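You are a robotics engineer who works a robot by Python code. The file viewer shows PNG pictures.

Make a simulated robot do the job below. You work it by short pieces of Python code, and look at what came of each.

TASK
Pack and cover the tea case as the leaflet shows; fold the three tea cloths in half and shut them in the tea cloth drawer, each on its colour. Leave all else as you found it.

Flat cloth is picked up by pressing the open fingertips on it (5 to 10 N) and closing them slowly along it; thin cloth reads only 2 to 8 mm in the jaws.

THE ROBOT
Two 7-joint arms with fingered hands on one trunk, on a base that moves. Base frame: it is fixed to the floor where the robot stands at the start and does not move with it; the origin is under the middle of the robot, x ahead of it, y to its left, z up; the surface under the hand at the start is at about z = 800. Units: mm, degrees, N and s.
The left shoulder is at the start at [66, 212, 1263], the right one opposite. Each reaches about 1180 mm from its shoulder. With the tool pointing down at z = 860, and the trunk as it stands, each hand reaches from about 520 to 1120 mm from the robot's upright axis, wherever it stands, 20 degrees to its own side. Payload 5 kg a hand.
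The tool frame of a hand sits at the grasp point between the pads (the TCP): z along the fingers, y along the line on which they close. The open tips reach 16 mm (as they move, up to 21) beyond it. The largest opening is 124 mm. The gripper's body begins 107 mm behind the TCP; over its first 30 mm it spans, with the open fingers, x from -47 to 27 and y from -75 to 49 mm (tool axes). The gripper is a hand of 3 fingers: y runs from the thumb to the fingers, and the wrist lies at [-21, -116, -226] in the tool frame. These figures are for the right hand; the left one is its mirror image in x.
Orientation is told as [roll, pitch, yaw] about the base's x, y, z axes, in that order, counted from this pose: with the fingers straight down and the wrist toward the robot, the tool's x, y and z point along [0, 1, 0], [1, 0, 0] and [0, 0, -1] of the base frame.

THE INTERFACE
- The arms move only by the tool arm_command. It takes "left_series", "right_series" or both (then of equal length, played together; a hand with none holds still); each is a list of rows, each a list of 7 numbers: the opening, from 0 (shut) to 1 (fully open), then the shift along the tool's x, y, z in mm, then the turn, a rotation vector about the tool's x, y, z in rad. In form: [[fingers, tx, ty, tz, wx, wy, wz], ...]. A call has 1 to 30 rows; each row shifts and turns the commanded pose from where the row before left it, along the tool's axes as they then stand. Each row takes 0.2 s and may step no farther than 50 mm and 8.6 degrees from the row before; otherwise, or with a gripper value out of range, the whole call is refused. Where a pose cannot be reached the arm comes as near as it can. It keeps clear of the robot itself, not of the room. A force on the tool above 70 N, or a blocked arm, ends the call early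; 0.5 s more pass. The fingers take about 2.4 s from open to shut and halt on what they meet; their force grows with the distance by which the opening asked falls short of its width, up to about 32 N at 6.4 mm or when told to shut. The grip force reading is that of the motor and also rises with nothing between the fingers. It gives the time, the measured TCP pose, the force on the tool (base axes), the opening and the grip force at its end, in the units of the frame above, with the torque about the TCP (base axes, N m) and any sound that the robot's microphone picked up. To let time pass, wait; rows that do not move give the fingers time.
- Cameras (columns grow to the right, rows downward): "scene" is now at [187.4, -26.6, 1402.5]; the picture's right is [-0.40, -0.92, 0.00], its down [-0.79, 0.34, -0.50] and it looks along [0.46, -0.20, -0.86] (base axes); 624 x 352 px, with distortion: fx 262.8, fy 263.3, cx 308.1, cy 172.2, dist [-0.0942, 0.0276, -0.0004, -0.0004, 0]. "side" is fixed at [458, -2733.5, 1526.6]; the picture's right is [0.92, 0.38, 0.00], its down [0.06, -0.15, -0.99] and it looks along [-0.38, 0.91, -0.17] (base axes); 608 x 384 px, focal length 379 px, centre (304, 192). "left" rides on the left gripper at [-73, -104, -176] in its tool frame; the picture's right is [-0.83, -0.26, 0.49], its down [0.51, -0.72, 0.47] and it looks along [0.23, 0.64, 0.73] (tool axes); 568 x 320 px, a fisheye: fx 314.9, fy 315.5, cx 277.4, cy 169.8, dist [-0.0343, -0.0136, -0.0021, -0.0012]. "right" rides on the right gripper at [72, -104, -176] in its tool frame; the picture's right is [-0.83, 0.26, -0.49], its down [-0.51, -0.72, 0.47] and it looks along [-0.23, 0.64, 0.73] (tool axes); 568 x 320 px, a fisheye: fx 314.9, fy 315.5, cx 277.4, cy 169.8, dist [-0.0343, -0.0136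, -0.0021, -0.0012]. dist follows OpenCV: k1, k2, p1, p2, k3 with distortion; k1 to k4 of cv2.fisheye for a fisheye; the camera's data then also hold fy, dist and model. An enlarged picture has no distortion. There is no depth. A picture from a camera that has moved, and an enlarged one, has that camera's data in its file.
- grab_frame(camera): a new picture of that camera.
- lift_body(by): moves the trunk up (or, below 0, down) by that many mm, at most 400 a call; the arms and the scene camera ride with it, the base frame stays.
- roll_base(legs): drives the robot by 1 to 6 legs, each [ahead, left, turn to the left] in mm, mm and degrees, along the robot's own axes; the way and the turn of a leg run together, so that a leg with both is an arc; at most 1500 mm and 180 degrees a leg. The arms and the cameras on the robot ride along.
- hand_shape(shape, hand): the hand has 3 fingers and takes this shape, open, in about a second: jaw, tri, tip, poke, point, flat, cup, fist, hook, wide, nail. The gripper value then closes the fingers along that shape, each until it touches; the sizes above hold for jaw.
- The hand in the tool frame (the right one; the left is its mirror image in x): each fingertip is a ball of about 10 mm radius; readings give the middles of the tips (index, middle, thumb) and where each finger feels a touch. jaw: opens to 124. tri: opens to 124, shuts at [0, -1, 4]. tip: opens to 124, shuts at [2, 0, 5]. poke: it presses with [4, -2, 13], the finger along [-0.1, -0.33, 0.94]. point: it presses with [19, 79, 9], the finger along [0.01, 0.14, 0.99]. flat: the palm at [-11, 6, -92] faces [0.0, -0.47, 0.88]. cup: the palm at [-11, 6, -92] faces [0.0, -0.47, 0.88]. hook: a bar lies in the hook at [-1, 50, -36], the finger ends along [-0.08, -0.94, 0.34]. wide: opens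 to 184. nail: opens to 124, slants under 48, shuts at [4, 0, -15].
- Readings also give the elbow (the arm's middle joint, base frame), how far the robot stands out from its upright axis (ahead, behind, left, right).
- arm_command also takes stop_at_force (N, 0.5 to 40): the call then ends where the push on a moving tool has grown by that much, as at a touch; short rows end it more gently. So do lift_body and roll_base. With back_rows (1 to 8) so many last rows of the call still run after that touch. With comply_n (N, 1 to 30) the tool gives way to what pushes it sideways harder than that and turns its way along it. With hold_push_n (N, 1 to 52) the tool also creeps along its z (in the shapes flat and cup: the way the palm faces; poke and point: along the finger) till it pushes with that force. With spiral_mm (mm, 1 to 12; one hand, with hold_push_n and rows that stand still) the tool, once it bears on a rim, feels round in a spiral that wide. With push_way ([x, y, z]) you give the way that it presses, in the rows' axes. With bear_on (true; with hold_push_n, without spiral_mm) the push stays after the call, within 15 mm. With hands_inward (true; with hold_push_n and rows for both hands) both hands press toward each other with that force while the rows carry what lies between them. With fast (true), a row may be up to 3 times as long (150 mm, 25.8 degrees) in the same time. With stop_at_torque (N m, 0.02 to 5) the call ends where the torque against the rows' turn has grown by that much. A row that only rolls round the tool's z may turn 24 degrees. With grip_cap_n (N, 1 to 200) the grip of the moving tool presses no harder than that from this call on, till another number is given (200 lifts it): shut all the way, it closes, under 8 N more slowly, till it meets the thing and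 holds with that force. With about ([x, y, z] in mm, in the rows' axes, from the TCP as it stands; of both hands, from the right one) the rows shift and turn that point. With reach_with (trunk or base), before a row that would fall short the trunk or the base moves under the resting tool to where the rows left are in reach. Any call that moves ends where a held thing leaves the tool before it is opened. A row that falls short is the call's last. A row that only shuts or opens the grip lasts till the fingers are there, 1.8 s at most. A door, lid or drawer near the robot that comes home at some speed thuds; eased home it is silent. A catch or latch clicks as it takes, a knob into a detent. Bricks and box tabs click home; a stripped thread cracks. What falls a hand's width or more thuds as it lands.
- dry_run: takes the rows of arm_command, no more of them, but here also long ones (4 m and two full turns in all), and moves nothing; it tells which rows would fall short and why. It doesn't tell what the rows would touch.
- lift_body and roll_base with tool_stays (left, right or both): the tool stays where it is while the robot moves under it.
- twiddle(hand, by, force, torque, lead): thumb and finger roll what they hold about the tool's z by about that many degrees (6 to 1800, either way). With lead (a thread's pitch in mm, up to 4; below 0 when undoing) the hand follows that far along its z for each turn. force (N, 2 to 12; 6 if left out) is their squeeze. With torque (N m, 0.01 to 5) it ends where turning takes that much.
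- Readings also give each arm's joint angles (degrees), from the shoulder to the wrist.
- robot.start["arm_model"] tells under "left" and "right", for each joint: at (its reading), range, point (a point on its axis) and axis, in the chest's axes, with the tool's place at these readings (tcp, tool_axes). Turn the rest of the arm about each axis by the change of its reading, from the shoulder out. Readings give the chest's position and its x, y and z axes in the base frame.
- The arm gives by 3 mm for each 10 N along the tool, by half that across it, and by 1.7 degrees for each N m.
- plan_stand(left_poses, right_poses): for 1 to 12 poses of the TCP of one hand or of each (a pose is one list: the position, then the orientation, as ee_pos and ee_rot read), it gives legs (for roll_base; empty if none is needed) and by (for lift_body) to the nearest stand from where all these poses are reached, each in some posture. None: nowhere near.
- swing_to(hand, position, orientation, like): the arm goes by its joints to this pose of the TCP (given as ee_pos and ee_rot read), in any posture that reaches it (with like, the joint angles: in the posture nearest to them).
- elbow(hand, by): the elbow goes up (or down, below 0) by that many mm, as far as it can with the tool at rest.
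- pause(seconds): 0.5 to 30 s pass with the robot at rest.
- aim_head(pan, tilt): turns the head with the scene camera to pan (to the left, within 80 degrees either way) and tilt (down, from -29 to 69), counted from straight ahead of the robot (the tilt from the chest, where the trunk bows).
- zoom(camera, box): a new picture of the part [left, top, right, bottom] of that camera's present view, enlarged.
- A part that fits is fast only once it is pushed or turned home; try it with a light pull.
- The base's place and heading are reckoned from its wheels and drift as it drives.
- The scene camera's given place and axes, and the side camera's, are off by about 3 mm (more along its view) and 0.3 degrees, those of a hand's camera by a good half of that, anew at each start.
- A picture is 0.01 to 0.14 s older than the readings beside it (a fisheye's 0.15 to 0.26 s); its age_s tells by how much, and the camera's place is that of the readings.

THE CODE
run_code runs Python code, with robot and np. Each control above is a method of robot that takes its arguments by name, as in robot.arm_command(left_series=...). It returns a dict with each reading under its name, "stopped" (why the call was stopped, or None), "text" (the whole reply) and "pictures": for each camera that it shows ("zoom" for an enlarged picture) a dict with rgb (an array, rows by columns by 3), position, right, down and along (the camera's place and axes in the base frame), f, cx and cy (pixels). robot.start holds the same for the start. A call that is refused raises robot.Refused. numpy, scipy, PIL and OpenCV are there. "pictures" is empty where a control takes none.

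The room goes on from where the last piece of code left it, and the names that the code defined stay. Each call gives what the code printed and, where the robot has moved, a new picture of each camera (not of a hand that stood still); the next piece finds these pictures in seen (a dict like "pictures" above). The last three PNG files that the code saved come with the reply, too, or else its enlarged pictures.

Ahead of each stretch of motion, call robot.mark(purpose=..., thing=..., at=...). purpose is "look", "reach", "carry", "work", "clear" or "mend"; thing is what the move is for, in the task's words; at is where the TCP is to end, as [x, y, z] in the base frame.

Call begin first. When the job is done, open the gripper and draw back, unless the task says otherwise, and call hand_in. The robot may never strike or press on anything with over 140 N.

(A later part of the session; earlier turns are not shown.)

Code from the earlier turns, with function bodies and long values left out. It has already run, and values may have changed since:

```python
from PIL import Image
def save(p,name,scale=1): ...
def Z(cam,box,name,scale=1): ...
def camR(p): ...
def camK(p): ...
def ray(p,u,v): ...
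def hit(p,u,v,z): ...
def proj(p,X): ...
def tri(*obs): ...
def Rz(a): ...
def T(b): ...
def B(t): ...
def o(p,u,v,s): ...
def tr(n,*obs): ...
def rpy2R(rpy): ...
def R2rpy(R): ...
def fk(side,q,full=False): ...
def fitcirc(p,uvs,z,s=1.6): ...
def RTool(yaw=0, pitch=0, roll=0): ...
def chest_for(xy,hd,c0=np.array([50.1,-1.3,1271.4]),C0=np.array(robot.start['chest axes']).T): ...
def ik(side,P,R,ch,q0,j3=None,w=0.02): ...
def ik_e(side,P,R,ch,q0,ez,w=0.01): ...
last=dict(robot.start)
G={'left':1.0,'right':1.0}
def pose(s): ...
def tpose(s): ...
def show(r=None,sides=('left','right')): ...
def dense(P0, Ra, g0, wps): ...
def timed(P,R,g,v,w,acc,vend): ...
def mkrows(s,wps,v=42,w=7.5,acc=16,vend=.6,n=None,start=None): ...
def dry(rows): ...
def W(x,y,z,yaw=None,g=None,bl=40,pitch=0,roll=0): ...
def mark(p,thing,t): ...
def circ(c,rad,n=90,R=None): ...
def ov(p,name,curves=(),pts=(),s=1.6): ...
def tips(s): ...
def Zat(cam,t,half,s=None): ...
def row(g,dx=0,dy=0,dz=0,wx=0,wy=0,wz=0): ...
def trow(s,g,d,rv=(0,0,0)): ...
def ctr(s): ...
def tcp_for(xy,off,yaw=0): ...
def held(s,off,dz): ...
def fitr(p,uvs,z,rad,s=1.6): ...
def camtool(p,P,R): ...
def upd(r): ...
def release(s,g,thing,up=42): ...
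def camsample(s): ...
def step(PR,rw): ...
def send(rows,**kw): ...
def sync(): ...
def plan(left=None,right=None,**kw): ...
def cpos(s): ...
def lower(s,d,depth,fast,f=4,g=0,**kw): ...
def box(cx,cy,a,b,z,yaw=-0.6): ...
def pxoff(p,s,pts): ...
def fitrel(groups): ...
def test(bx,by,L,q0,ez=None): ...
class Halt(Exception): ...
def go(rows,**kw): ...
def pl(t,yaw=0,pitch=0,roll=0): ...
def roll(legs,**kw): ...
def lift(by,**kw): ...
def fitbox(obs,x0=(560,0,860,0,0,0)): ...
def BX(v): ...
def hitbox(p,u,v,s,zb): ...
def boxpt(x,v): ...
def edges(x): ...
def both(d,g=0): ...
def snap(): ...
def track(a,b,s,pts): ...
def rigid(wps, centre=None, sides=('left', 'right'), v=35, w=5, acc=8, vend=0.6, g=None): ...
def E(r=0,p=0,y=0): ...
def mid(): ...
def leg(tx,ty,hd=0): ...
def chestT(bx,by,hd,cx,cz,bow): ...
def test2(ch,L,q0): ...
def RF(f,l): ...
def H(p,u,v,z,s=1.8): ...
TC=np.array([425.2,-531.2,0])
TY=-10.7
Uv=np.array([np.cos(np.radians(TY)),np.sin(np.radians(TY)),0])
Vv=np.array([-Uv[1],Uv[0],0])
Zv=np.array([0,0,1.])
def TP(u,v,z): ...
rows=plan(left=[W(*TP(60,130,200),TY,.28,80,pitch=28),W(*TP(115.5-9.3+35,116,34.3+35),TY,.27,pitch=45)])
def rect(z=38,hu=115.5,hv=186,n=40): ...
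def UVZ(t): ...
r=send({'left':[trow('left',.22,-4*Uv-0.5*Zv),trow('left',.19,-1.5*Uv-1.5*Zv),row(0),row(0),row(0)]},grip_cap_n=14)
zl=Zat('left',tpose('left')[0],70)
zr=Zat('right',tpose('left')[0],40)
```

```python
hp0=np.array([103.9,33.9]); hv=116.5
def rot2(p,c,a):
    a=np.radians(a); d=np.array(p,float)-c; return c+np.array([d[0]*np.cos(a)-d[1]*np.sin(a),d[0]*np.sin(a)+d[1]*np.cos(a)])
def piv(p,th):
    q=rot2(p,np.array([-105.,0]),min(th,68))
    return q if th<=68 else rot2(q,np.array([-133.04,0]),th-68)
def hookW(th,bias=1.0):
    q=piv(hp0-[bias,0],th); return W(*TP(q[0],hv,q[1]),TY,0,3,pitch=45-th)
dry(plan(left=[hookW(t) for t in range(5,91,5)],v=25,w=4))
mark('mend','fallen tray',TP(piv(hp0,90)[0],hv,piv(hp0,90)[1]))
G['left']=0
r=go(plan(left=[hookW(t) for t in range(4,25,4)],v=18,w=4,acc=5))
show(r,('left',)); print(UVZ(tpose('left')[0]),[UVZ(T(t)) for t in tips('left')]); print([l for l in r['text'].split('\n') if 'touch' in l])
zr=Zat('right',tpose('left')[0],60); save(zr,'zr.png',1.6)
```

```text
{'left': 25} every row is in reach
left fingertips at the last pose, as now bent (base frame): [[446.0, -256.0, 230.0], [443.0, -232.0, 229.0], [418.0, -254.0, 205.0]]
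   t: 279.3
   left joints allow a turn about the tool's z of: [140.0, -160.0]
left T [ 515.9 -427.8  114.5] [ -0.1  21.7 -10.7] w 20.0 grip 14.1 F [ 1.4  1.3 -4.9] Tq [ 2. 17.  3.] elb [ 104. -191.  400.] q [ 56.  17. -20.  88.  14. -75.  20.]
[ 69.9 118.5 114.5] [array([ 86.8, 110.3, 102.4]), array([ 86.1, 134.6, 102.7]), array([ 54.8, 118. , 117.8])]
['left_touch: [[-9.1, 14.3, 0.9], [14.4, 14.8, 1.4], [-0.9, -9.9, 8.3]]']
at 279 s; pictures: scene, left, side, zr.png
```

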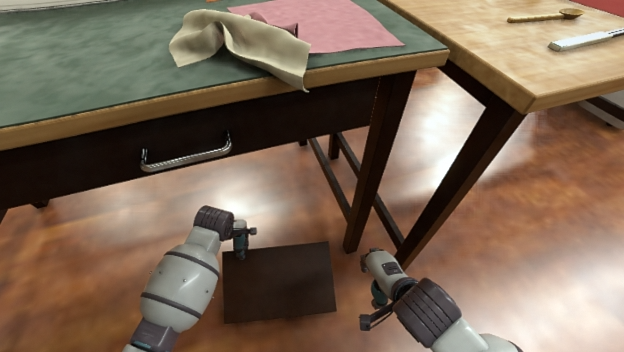

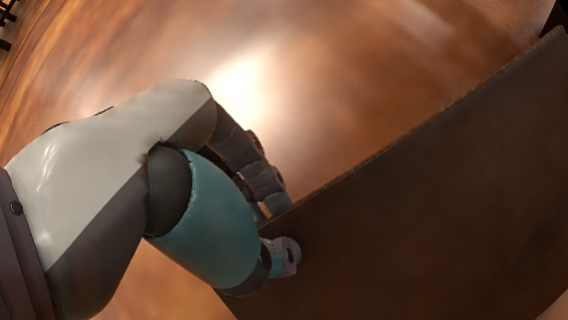

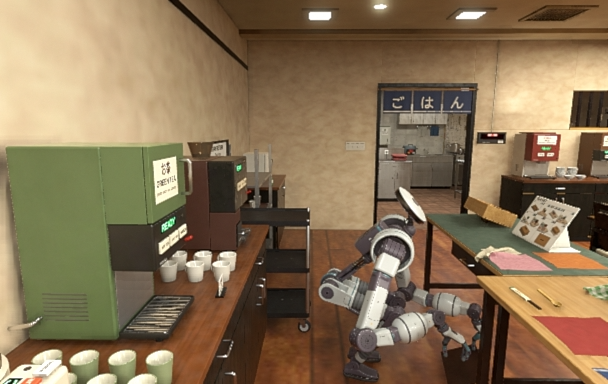

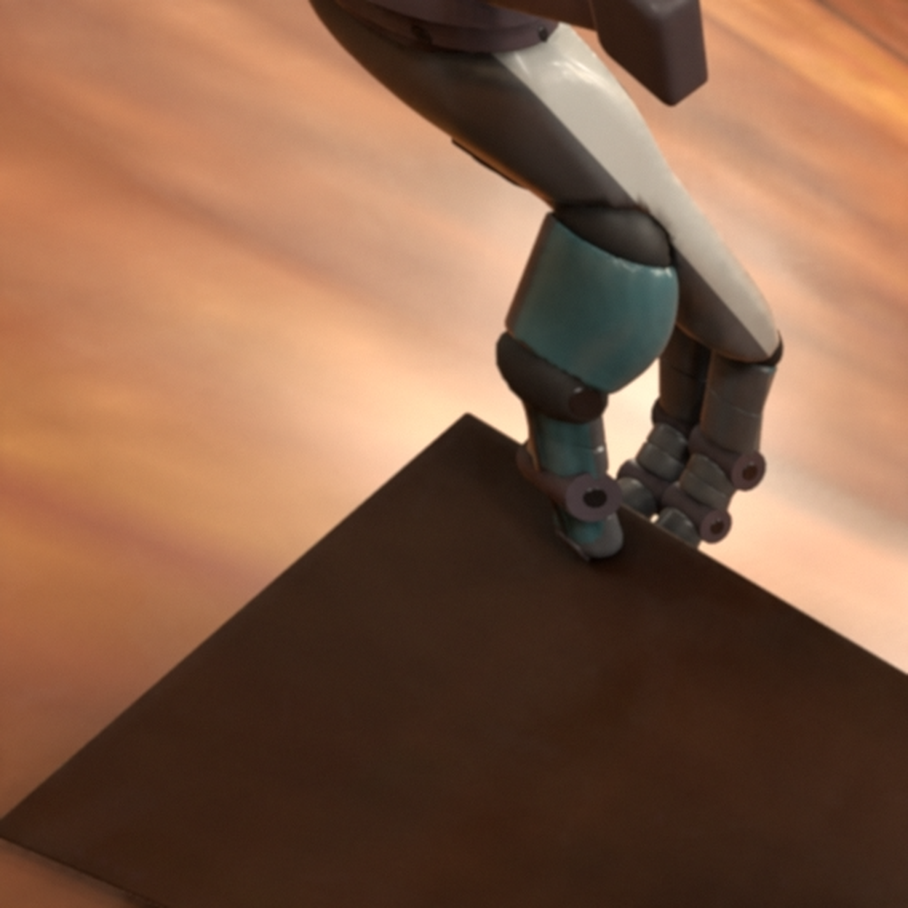

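```python
rows=plan(left=[hookW(t,1.8) for t in range(28,89,4)],right=[W(*TP(-124,-118,285),TY,.55)],v=22,w=4,acc=5)
print(len(rows['left']))
r=go(rows)
show(r); print(UVZ(tpose('left')[0]),[UVZ(T(t)) for t in tips('left')]); print([l for l in r['text'].split('\n') if 'touch' in l])
zr=robot.grab_frame(camera='right')['pictures']['right']; save(zr,'zr.png',2)
zs=Z('scene',[170,215,400,345],'zs.png',1.8)
```

```text
21
   t: 284.8
   left joints allow a turn about the tool's z of: [270.0, -10.0]
   right joints allow a turn about the tool's z of: [0.0, -310.0]
left T [ 314.2 -391.1  222.8] [ -0.3 -42.7 -10.8] w 23.9 grip 13.8 F [-1. -7.  7.] Tq [ 1. 25. -3.] elb [-229.  -67.  487.] q [  8.  24. -20. 115. -98. -29. 112.]
right T [ 280.2 -624.   283.5] [  0.3   0.1 -10.4] w 67.2 grip 0.1 F [0.5 0.  0.4] Tq [ 3. -1.  0.] elb [-207. -842.  403.] q [ 33.  20. -35. 132. -16. -80.  40.]
[-135.   117.   222.8] [array([-118. ,  108.1,  233.3]), array([-118.6,  133.1,  232.9]), array([-146. ,  114.6,  209.9])]
['left_touch: [[-8.3, 12.7, 0.9], [15.5, 12.6, -0.7], [0.1, -12.8, 8.8]]']
at 285 s; pictures: scene, right, left, side, zr.png, zs.png
```

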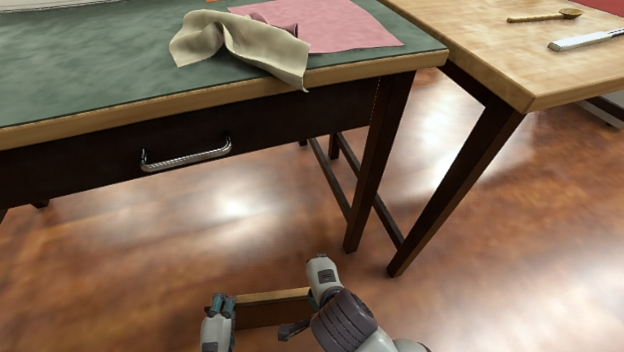

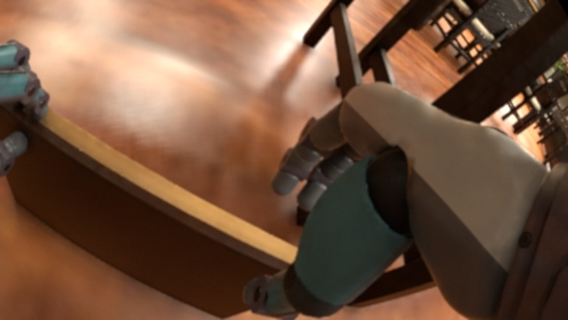

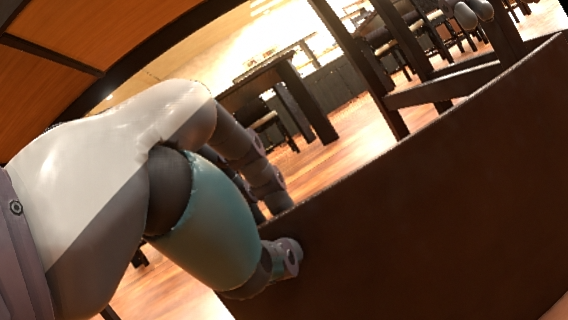

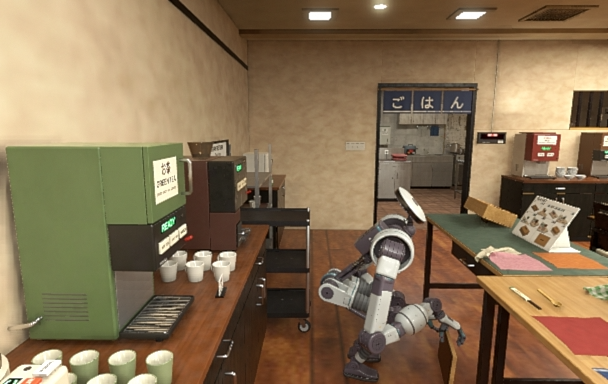

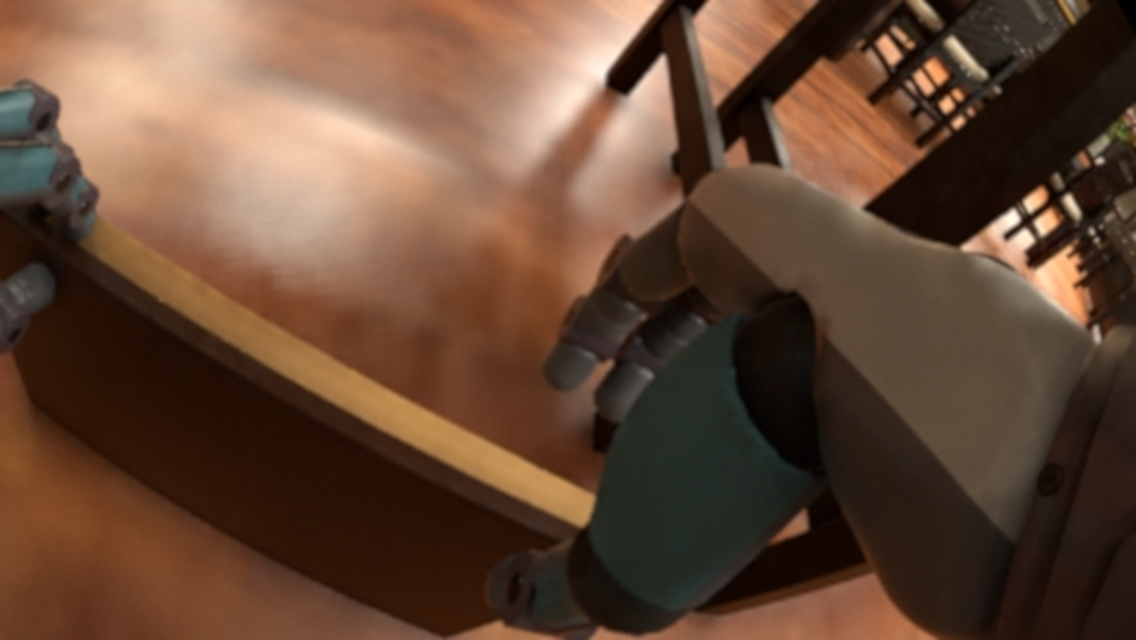

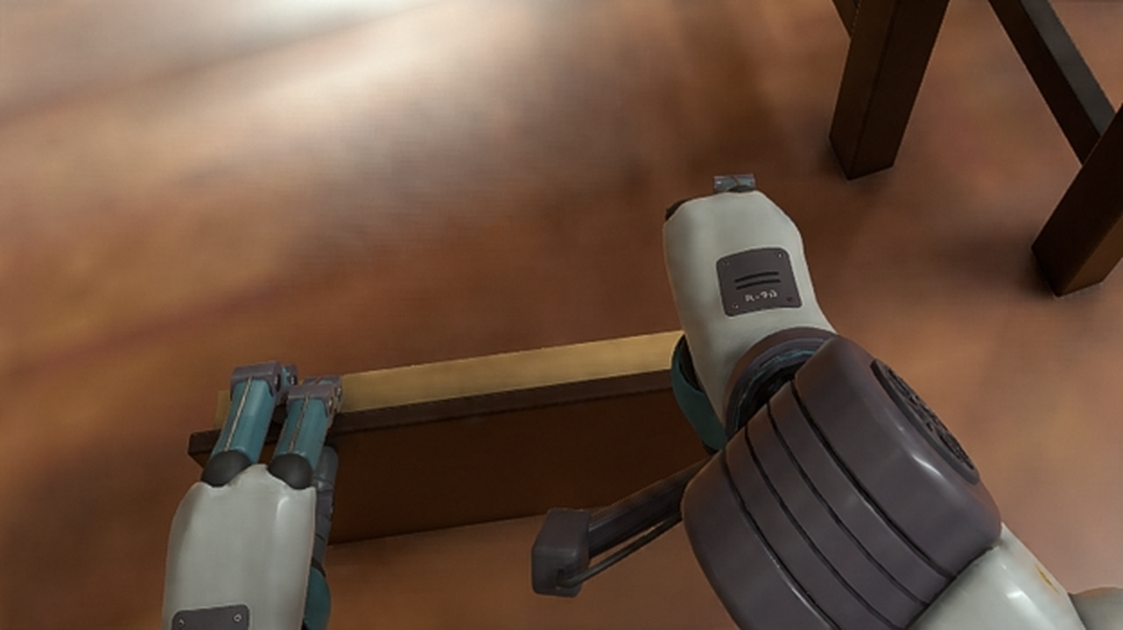

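```python
for uv in [(160,250),(400,392),(590,493)]: print('insert far',UVZ(H(zr,*uv,220.5,2)))
for uv in [(100,284),(300,407),(550,540)]: print('plate near',UVZ(H(zr,*uv,231,2)))
for uv in [(345,376),(680,331),(218,391)]: print('S insert far',UVZ(H(zs,*uv,220.5)))
for uv in [(188,451),(345,432),(668,387)]: print('S plate near',UVZ(H(zs,*uv,231)))
for uv in [(33,402),(445,635)]: print('bottom',UVZ(H(zr,*uv,0,2)))
```

```text
insert far [-95.4  67.4 220.5]
insert far [-91.4 -62.  220.5]
insert far [ -89.7 -162.6  220.5]
plate near [-131.    74.5  231. ]
plate near [-126.6  -28.5  231. ]
plate near [-125.7 -145.3  231. ]
S insert far [-99.6 103.8 220.5]
S insert far [-93.3 -96.8 220.5]
S insert far [-100.7  177.7  220.5]
S plate near [-133.8  186.3  231. ]
S plate near [-132.5   98.9  231. ]
S plate near [-126.5  -86.4  231. ]
bottom [-149.9  179.7    0. ]
bottom [-135.6 -187.2    0. ]
at 285 s; pictures: none, as the robot has not moved
```

```python
TY2=-8.8
mark('mend','fallen tray',TP(-110,-118,203))
r=go(plan(right=[W(*TP(-107,-118,250),TY2,.55,20,pitch=3),W(*TP(-110,-118,203),TY2,.52,pitch=3)],v=25),stop_at_force=6)
r=go({'right':[row(0),row(0),row(0)]},grip_cap_n=26); show(r); print([l for l in r['text'].split('\n') if 'touch' in l])
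assert 30<last['right_width']<42 and last['right_grip_force']>15
zr=robot.grab_frame(camera='right')['pictures']['right']; save(zr,'zr.png',2)
```

```text
t: 290.9
   right joints allow a turn about the tool's z of: [0.0, -290.0]
left T [ 314.2 -391.1  222.9] [ -0.4 -42.8 -10.8] w 23.9 grip 14.0 F [-1.3 -5.8  6.9] Tq [-4. 28. -3.] elb [-229.  -67.  487.] q [  8.  24. -20. 115. -98. -29. 112.]
right T [ 294.1 -626.2  202.7] [-0.1  3.  -8.8] w 26.6 grip 26.2 F [ 0.1 -0.7  0.1] Tq [ 6. -9. -2.] elb [-197. -846.  403.] q [ 34.  20. -35. 121. -13. -72.  40.]
['left_touch: [[-9.3, 12.9, 1.0], [15.3, 12.3, 0.4], [0.0, -13.4, 9.6]]', 'right_touch: [[8.5, 15.2, 5.8], [-14.6, 15.1, 6.1], [0.1, -21.0, 3.5]]']
Traceback (most recent call last):
  File "code121", line 6, in <module>
    assert 30<last['right_width']<42 and last['right_grip_force']>15
           ^^^^^^^^^^^^^^^^^^^^^^^^^^^^^^^^^^^^^^^^^^^^^^^^^^^^^^^^^
AssertionError
at 291 s; pictures: scene, right, side
```

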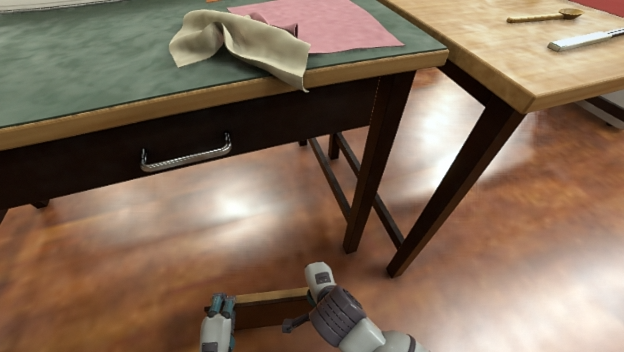

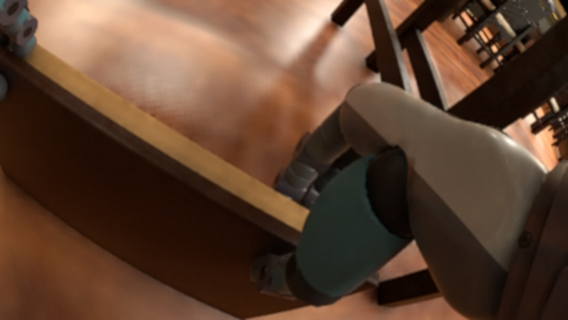

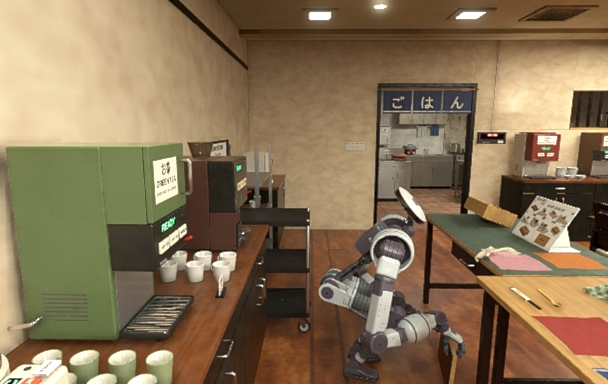

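```python
print(last['right_fingertips'])
mark('mend','fallen tray',TP(-118,116,203))
r=send({'left':[row(.5)]}); show(r)
if r['stopped']: print('stop on opening')
r=go(plan(left=[W(*TP(-122,116,221),-10,.55,10,pitch=-20),W(*TP(-118,116,203),TY2,.52,pitch=3)],v=20,w=6))
r=go({'left':[row(0),row(0),row(0)]},grip_cap_n=26); show(r); print([l for l in r['text'].split('\n') if 'touch' in l or 'fingertips' in l])
```

```text
[[8.3, 21.7, 5.4], [-14.5, 22.4, 5.6], [0.6, -28.0, 3.1]]
   t: 293.6
   left joints allow a turn about the tool's z of: [270.0, -10.0]
left T [ 313.8 -392.3  224.7] [ -0.6 -42.5 -10.6] w 60.3 grip 0.0 F [ 0.6  0.1 -0.1] Tq [ 2. -3.  0.] elb [-228.  -68.  488.] q [  8.  24. -20. 116. -97. -29. 110.]
right T [ 294.3 -626.4  202.6] [-0.3  3.  -8.9] w 26.2 grip 25.7 F [ 1.3 -1.5 -0.6] Tq [-2. -5. -8.] elb [-197. -846.  403.] q [ 34.  20. -35. 121. -13. -72.  40.]
   t: 298.4
   left joints allow a turn about the tool's z of: [290.0, -40.0]
left T [ 332.9 -393.4  197.3] [-0.1  2.7 -8.5] w 26.3 grip 25.7 F [ 0.2 -0.2 -0.6] Tq [-4. -0. -3.] elb [-49. -15. 464.] q [ 30.  36. -29. 124.  -5. -65.  49.]
right T [ 294.3 -626.5  202.6] [-0.3  3.  -8.9] w 26.1 grip 26.5 F [ 0.6 -2.5  0.3] Tq [-4.  1. -4.] elb [-197. -846.  403.] q [ 34.  20. -35. 121. -13. -72.  40.]
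['left_fingertips: [[-7.5, 20.6, 4.5], [14.9, 21.5, 4.3], [0.2, -30.1, 4.4]]', 'left_touch: [[-7.6, 13.5, 4.5], [14.7, 14.1, 5.3], [-0.6, -22.1, 4.7]]', 'right_fingertips: [[9.1, 21.5, 4.9], [-14.5, 22.4, 5.6], [1.0, -29.2, 2.7]]', 'right_touch: [[8.7, 15.7, 5.1], [-14.7, 15.3, 4.8], [0.8, -21.1, 3.8]]']
at 298 s; pictures: scene, left, side
```

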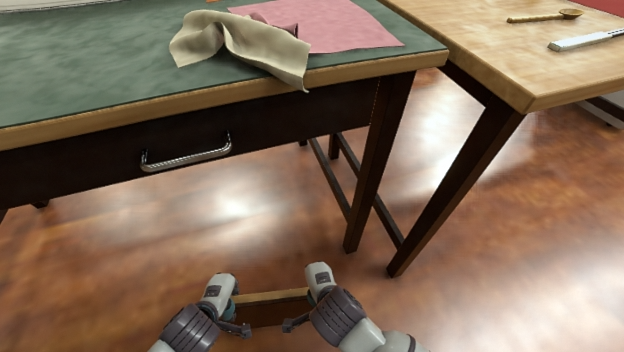

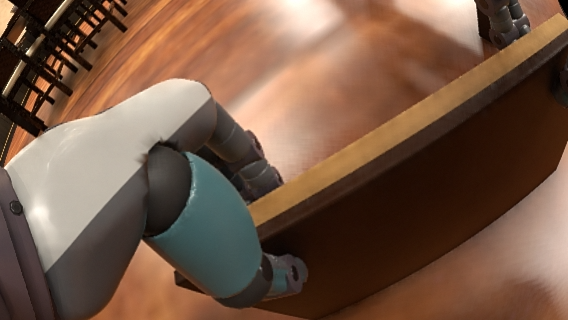

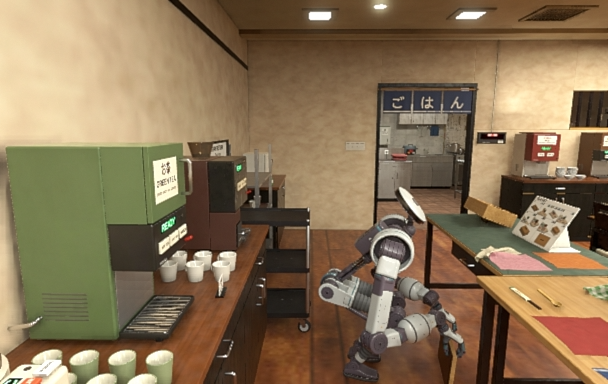

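```python
def leg(tx,ty,hd=0):
    x,y,h=last['robot x, y, heading']; ph=hd+21.15-h
    d=Rz(np.radians(h+ph/2)).T@(B([tx,ty,0])-[x,y,0])/np.sinc(np.radians(ph/2)/np.pi); return [float(d[0]),float(d[1]),float(ph)]
def touch(r=None):
    for s in ('left','right'): print(s,'touch',last.get(s+'_touch'))
sync(); G['left']=G['right']=0
before=snap()
mark('mend','fallen tray',mid()+[0,0,60])
r=go(both([(0,0,4),(0,0,8),(0,0,14),(0,0,16),(0,0,12),(0,0,6),(0,0,0),(0,0,0)])); show(r); touch()
after=snap()
im=np.vstack([np.hstack([before['left']['rgb'],before['right']['rgb']]),np.hstack([after['left']['rgb'],after['right']['rgb']])]); Image.fromarray(im.astype(np.uint8)).save('cmp.png')
```

```text
t: 300.0
   left joints allow a turn about the tool's z of: [290.0, -60.0]
   right joints allow a turn about the tool's z of: [0.0, -290.0]
left T [ 333.1 -392.8  256.3] [ 0.1  2.6 -8.7] w 25.4 grip 25.7 F [-0.5  0.5 -7.7] Tq [-5. -9.  1.] elb [-37.  -6. 473.] q [ 31.  38. -28. 131.  -2. -72.  48.]
right T [ 295.2 -626.2  262.4] [-0.2  3.  -8.8] w 25.5 grip 25.7 F [ 0.1  1.8 -9. ] Tq [-3. -7. -1.] elb [-191. -840.  401.] q [ 35.  20. -34. 128. -11. -80.  37.]
left touch [[-8.0, 13.1, 5.4], [14.8, 14.0, 4.9], [-1.0, -21.3, 3.6]]
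right touch [[9.6, 14.6, 4.9], [-14.6, 14.9, 5.1], [0.5, -21.1, 3.8]]
at 300 s; pictures: scene, right, left, side, cmp.png
```

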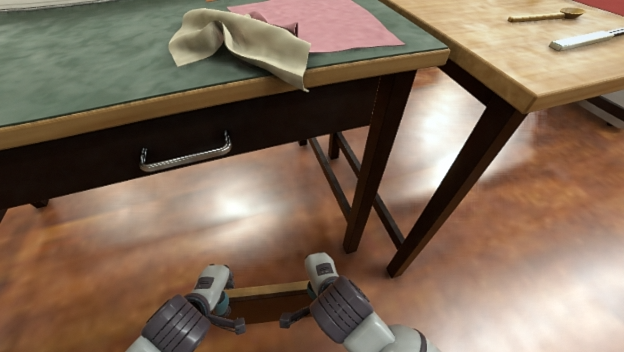

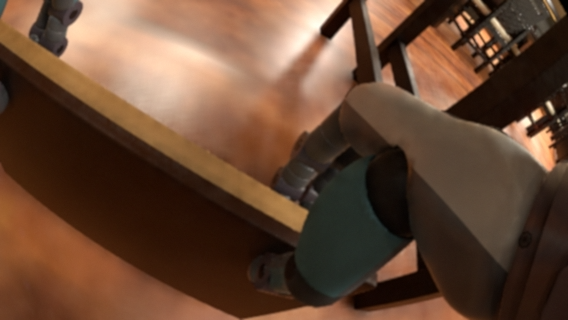

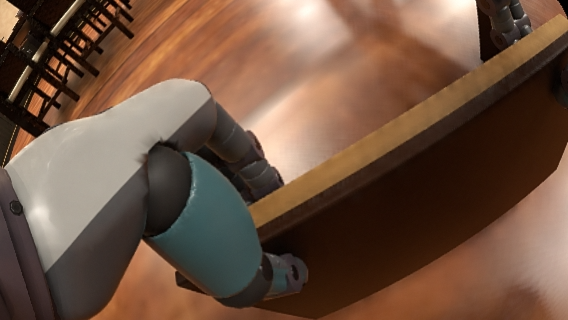

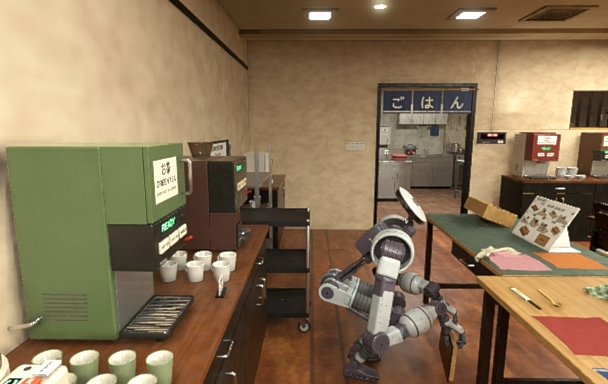

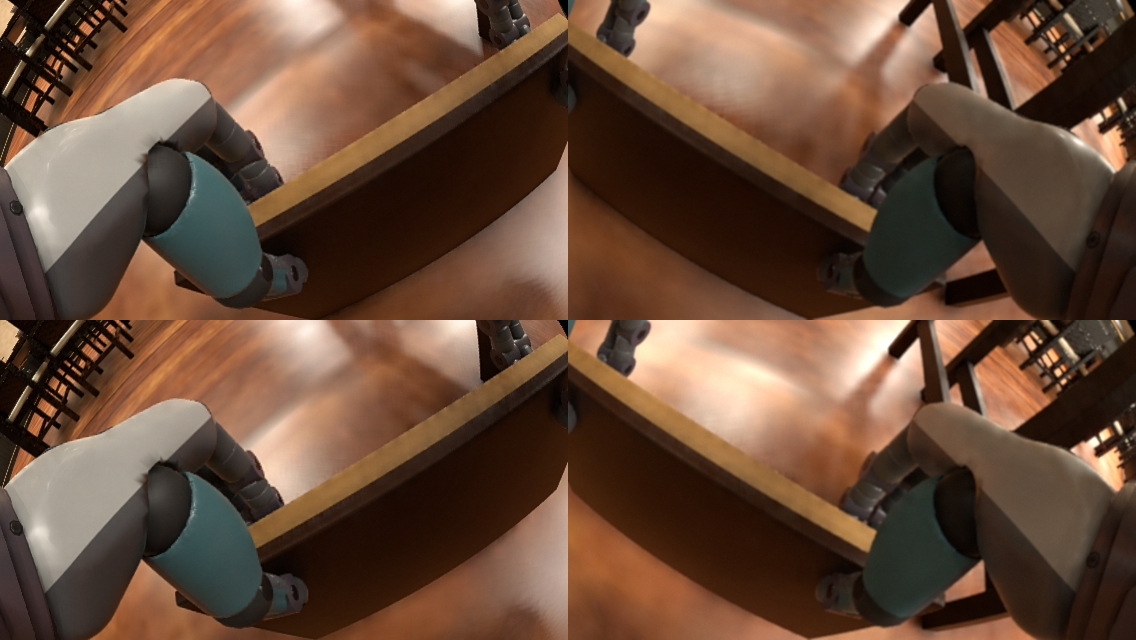

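```python
r=go({'left':[row(0)],'right':[row(0)]},grip_cap_n=200)
mark('mend','fallen tray',(190,-485,660))
r=roll([[-130,0,0]]); show(r)
assert last['left_contact_force'][2]<-5 and last['right_contact_force'][2]<-5
r=lift(400); show(r); touch()
after=snap()
im=np.vstack([np.hstack([before['left']['rgb'],before['right']['rgb']]),np.hstack([after['left']['rgb'],after['right']['rgb']])]); Image.fromarray(im.astype(np.uint8)).save('cmp.png')
```

```text
base T [-344.2 -451.8] heading -10.95 [606.0, 301.0, 585.0, 443.0]
   t: 302.2
left T [ 206.8 -367.   255.7] [ 0.1  2.6 -8.5] w 23.8 grip 32.2 F [ 0.9 -0.5 -7.7] Tq [-6. -7.  1.] elb [-165.   19.  472.] q [ 31.  38. -28. 131.  -2. -72.  48.]
right T [ 168.3 -600.9  262.2] [-0.1  3.  -8.5] w 25.0 grip 31.5 F [ 0.7  1.1 -8.4] Tq [-2. -5.  8.] elb [-316. -818.  399.] q [ 36.  20. -34. 128. -11. -80.  37.]
chest T [-295.7 -459.1 1270.9] bow 25.3 [-455.0, 109.0] [606.0, 260.0, 473.0, 331.0]
   t: 307.8
left T [ 206.  -366.8  654.2] [-0.1  2.4 -8.3] w 24.2 grip 31.8 F [ 1.1 -1.7 -8. ] Tq [-3. -6.  2.] elb [-250.  -72.  819.] q [ 15.  23. -18. 121.   2. -73.  30.]
right T [ 169.3 -600.5  661.5] [-0.2  2.9 -8.5] w 24.6 grip 32.2 F [ 0.9  0.9 -8.5] Tq [-1. -6.  3.] elb [-356. -706.  785.] q [ 18.   7. -23. 118.  -9. -77.  22.]
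left touch [[-7.8, 14.6, 5.3], [14.0, 14.0, 3.6], [0.7, -22.8, 3.1]]
right touch [[8.5, 15.1, 5.3], [-15.8, 15.5, 5.4], [-0.4, -21.3, 3.4]]
at 308 s; pictures: scene, right, left, side, cmp.png
```

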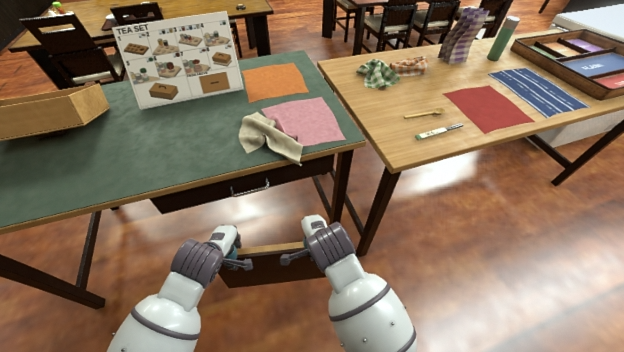

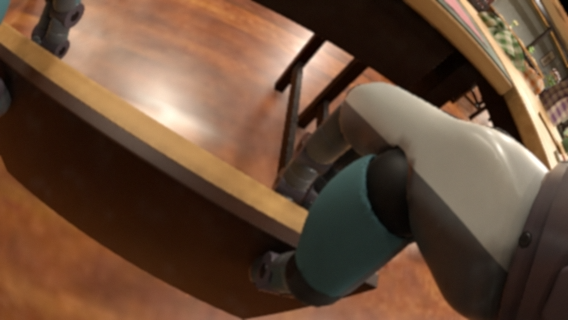

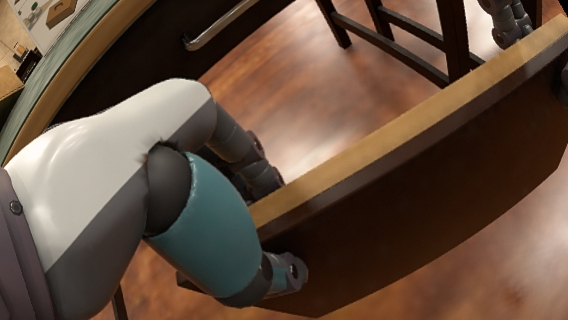

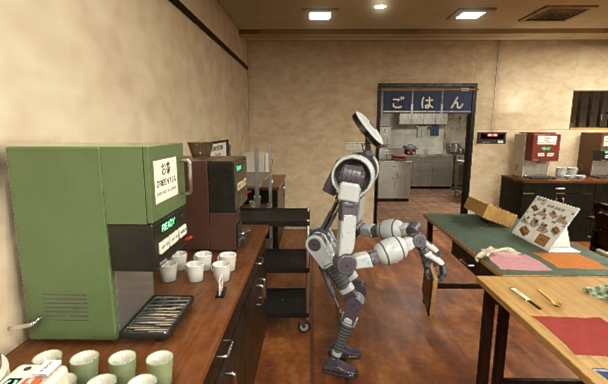

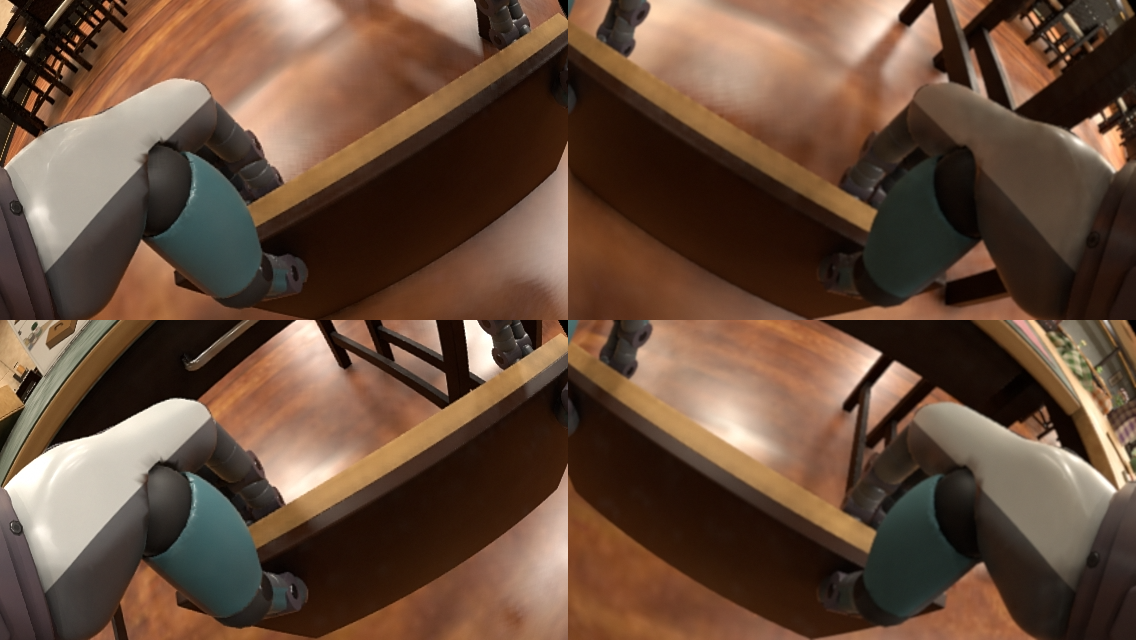

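```python
c1=np.r_[RF(600,45),860]; c2=np.r_[RF(630,20),1065]
print(c1,c2)
rows=rigid([(c1,E(0,0,-1),80),(c2,E(0,0,-2.3),40)],v=32,acc=6)
dry(rows)
```

```text
[ 252.2 -517.3  860. ] [ 276.9 -547.5 1065. ]
{'left': 19, 'right': 19} every row is in reach
left fingertips at the last pose, as now bent (base frame): [[458.0, -301.0, 1057.0], [455.0, -279.0, 1058.0], [407.0, -302.0, 1060.0]]
right fingertips at the last pose, as now bent (base frame): [[496.0, -517.0, 1063.0], [501.0, -540.0, 1063.0], [448.0, -534.0, 1067.0]]
at 308 s; pictures: scene, side
```

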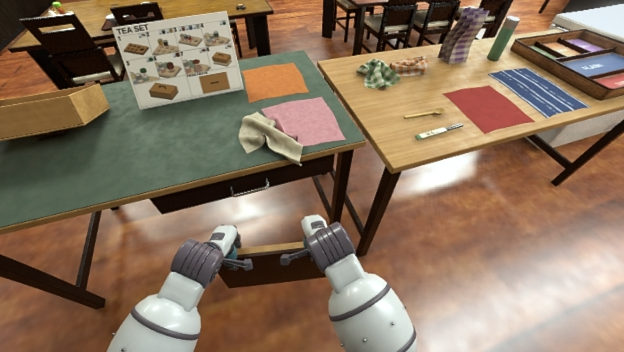

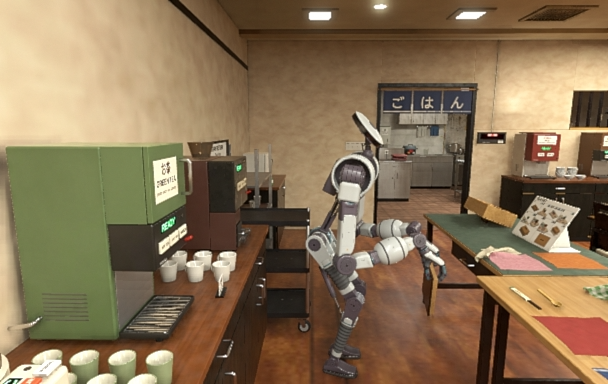

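```python
mark('mend','tray',c2)
r=go(rows); show(r); touch()
for bx in (-100,-160,-220):
    ch=chestT(bx,0,0,49,1271,25.3); print(bx)
    test2(ch,[('left',(560,118,1000,0,3)),('left',(465,118,985,0,-30)),('left',(390,118,915,0,-60)),('left',(370,118,819,0,-90)),('left',(450,118,825,0,-70))],last['left_joint angles'])
```

```text
t: 312.1
   left joints allow a turn about the tool's z of: [240.0, -100.0]
   right joints allow a turn about the tool's z of: [100.0, -240.0]
left T [ 301.3 -434.8 1061.2] [  0.3   2.5 -10.6] w 24.1 grip 31.5 F [-0.3  0.1 -7.2] Tq [-5. -4.  0.] elb [ 119.  -75. 1001.] q [  71.   33.  -32.  129.   38. -115.   50.]
right T [ 253.9 -664.8 1069.7] [ -0.2   3.2 -10.9] w 24.5 grip 31.6 F [ 0.9  0.1 -8.3] Tq [ -2. -10.  -2.] elb [ -28. -976. 1038.] q [  78.   34.  -41.  128.   42. -114.   58.]
left touch [[-7.4, 14.9, 5.0], [15.0, 13.8, 3.9], [0.1, -23.0, 4.5]]
right touch [[7.5, 14.7, 4.8], [-16.9, 15.5, 4.2], [0.1, -20.9, 4.5]]
-100
left (560, 118, 1000, 0, 3) [  68.   32.  -37.  124.   33. -108.   49.] 0.0 elbow [270. 450. 977.] wrist [ 456.  139. 1231.]
left (465, 118, 985, 0, -30) [ 54.  43. -51. 144.  -8. -92.  62.] 34.9 elbow [163. 518. 949.] wrist [ 278.  124. 1118.]
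left (390, 118, 915, 0, -60) [ 38.  53. -74. 140. -72. -80.  91.] 0.0 elbow [ 44. 572. 955.] wrist [137. 139. 928.]
left (370, 118, 819, 0, -90) [  38.   45.  -84.  109. -110.  -95.  115.] 0.0 elbow [ 53. 522. 907.] wrist [144. 139. 703.]
left (450, 118, 825, 0, -70) [ 44.  48. -80. 119. -84. -81. 108.] 0.0 elbow [ 82. 543. 935.] wrist [198. 139. 793.]
-160
left (560, 118, 1000, 0, 3) [  71.   30.  -37.  115.   32. -104.   45.] 0.0 elbow [232. 435. 989.] wrist [ 456.  139. 1231.]
left (465, 118, 985, 0, -30) [ 51.  41. -43. 141.  -5. -85.  57.] 0.0 elbow [ 94. 509. 935.] wrist [ 252.  139. 1122.]
left (390, 118, 915, 0, -60) [ 35.  49. -63. 136. -67. -71.  89.] 0.0 elbow [-20. 554. 934.] wrist [137. 139. 928.]
left (370, 118, 819, 0, -90) [  37.   42.  -76.  106. -108.  -88.  119.] 0.0 elbow [ -6. 509. 896.] wrist [144. 139. 703.]
left (450, 118, 825, 0, -70) [ 43.  45. -72. 115. -82. -74. 109.] 0.0 elbow [ 25. 527. 921.] wrist [198. 139. 793.]
-220
left (560, 118, 1000, 0, 3) [  75.   28.  -38.  106.   32. -100.   41.] 0.0 elbow [ 196.  416. 1003.] wrist [ 456.  139. 1231.]
left (465, 118, 985, 0, -30) [ 54.  38. -41. 133.  -3. -81.  54.] 0.0 elbow [ 58. 490. 934.] wrist [ 252.  139. 1122.]
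left (390, 118, 915, 0, -60) [ 37.  46. -57. 131. -62. -66.  88.] 0.0 elbow [-62. 535. 920.] wrist [137. 139. 928.]
left (370, 118, 819, 0, -90) [  40.   40.  -72.  102. -106.  -84.  122.] 0.0 elbow [-44. 494. 890.] wrist [144. 139. 703.]
left (450, 118, 825, 0, -70) [ 45.  42. -69. 109. -79. -69. 111.] 0.0 elbow [-11. 510. 915.] wrist [198. 139. 793.]
at 312 s; pictures: scene, right, left, side
```

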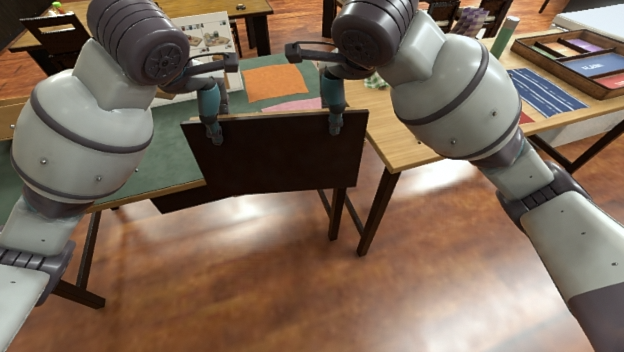

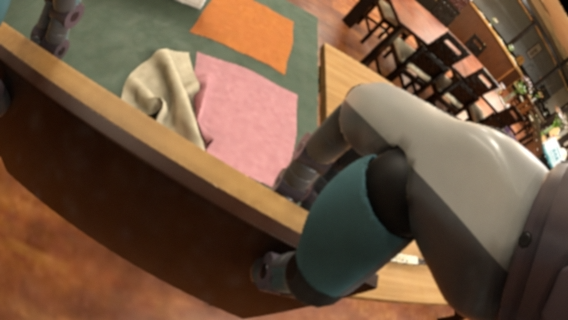

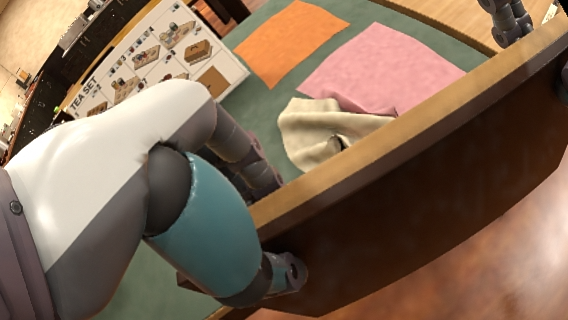

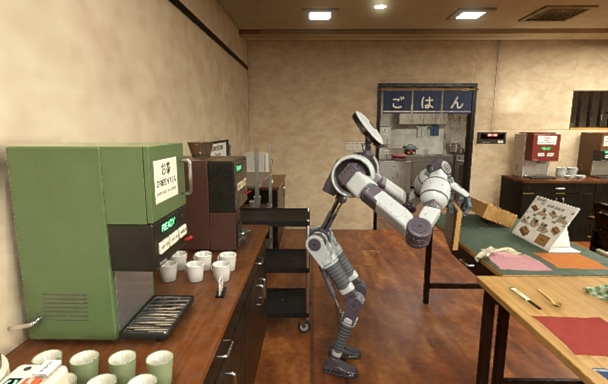

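```python
mark('mend','tray',(445,40,1065))
r=roll([leg(-185,5,1.8)]); show(r); touch()
ps=robot.grab_frame(camera='scene')['pictures']['scene']; save(ps,'sc.png',1.8)
h=snap(); save(h['left'],'hl.png',2); save(h['right'],'hr.png',2)
```

```text
base T [-186.4   11.5] heading 1.55 [703.0, 260.0, 551.0, 548.0]
   t: 316.9
left T [ 441.3  165.  1061. ] [0.3 2.5 2. ] w 23.8 grip 32.5 F [-1.  -0.  -7.8] Tq [ -0.  -6. -17.] elb [181. 478. 998.] q [  71.   33.  -32.  129.   38. -115.   50.]
right T [ 446.   -70.6 1068.2] [-0.3  3.1  1.9] w 24.5 grip 31.5 F [ 0.5 -0.5 -8.3] Tq [ -1. -15.  -8.] elb [ 240. -434. 1038.] q [  78.   33.  -41.  128.   42. -114.   58.]
left touch [[-8.2, 14.2, 5.3], [16.4, 14.7, 4.1], [0.1, -21.9, 4.1]]
right touch [[8.0, 15.4, 5.0], [-16.4, 15.4, 5.1], [0.4, -21.0, 2.1]]
at 317 s; pictures: scene, right, left, side, sc.png, hl.png, hr.png
```

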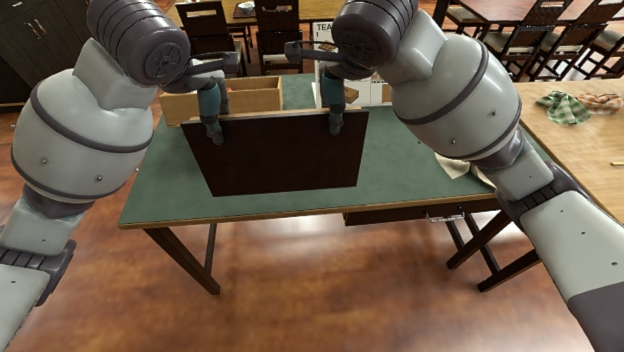

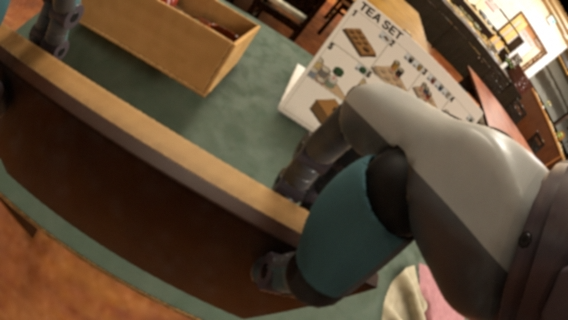

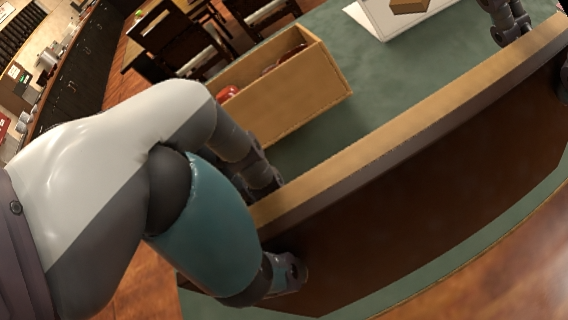

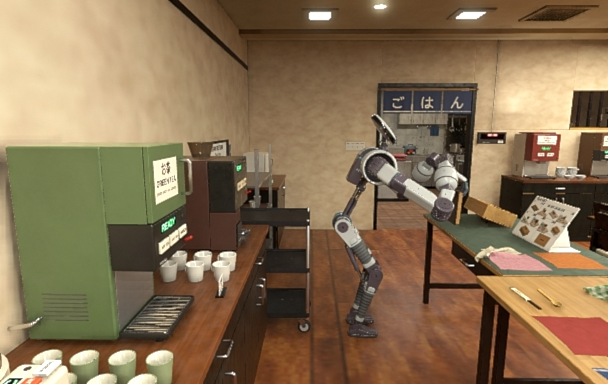

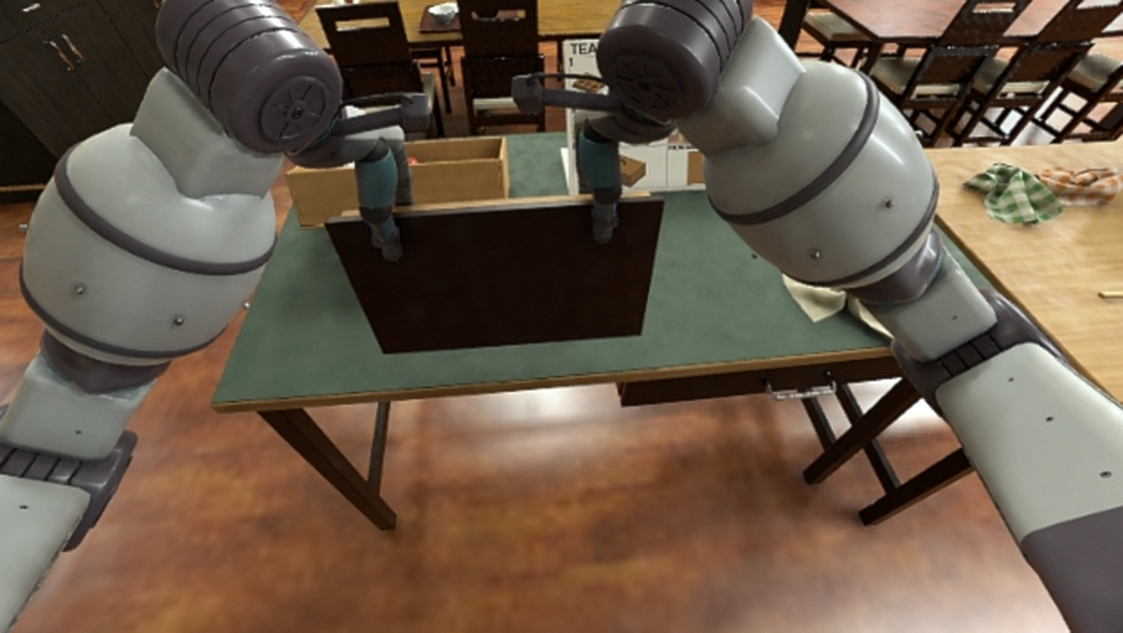

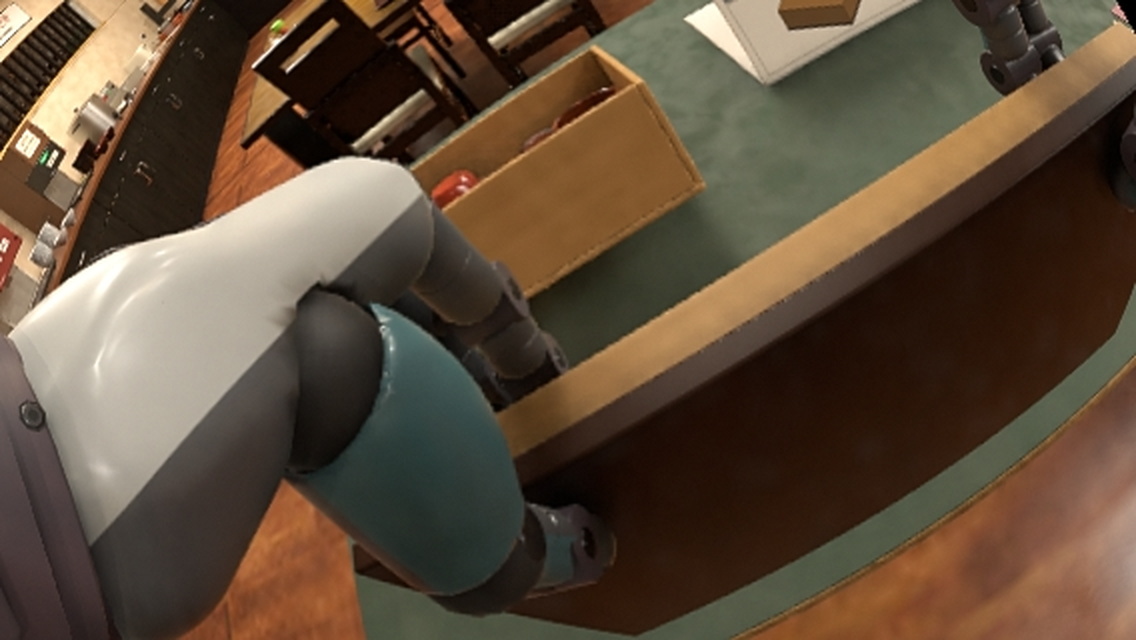

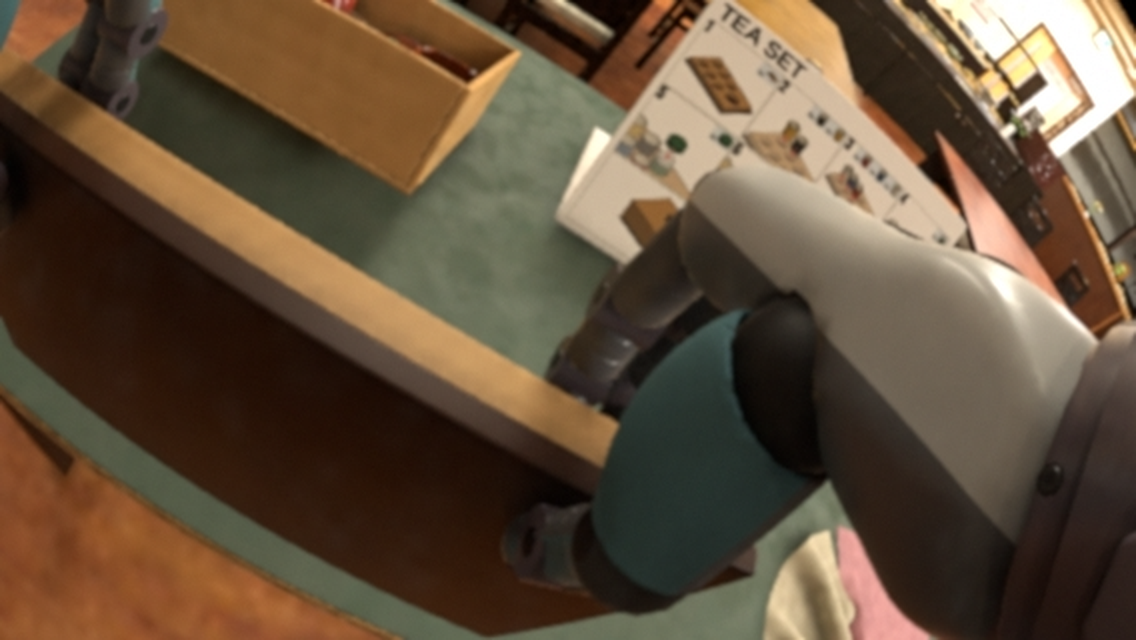

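```python
hl,hr=h['left'],h['right']
for uv in [(212,403),(500,381),(886,347)]: print('edge',H(ps,*uv,800))
for uv in [(735,637),(1000,475),(1130,358)]: print('edge L',H(hl,*uv,800,2))
for uv in [(5,388),(200,540),(400,637)]: print('edge R',H(hr,*uv,800,2))
print('left edge',H(ps,291,205,800),H(hl,362,637,800,2))
print('leaflet',H(hl,768,84,800,2),H(hr,556,218,800,2))
bl=tr('bottom L',o(ps,383,353,1.8),o(hl,636,634,2),o(hr,17,346,2))
br=tr('bottom R',o(ps,641,334,1.8),o(hl,1115,333,2),o(hr,489,635,2))
tr('box near right bottom',o(hl,704,187,2),o(hr,409,194,2))
tr('box near right top',o(hl,640,83,2),o(hr,472,88,2))
print(np.linalg.norm(bl-br),mid())
```

```text
edge [378.3 507.4 800. ]
edge [397.2  68.7 800. ]
edge [ 420.2 -564.9  800. ]
edge L [389.2 183.1 800. ]
edge L [399.9 -34.  800. ]
edge L [ 407.3 -184.5  800. ]
edge R [389.4 245.9 800. ]
edge R [394.1  49.2 800. ]
edge R [ 405.3 -107.6  800. ]
left edge [859.2 530.3 800. ] [497.4 522.8 800. ]
leaflet [849.6 -77.4 800. ] [848.7 -74.8 800. ]
bottom L T [411.2 227.8 862.6] [3.3, 2.2, 3.9]
bottom R T [ 420.  -140.9  871.8] [1.2, 2.4, 3.0]
box near right bottom T [696.1  54.  872.1] [0.5, 0.5]
box near right top T [733.6  56.  966.1] [0.6, 0.6]
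368.91198753832793 [ 443.6   47.2 1064.6]
at 317 s; pictures: none, as the robot has not moved
```

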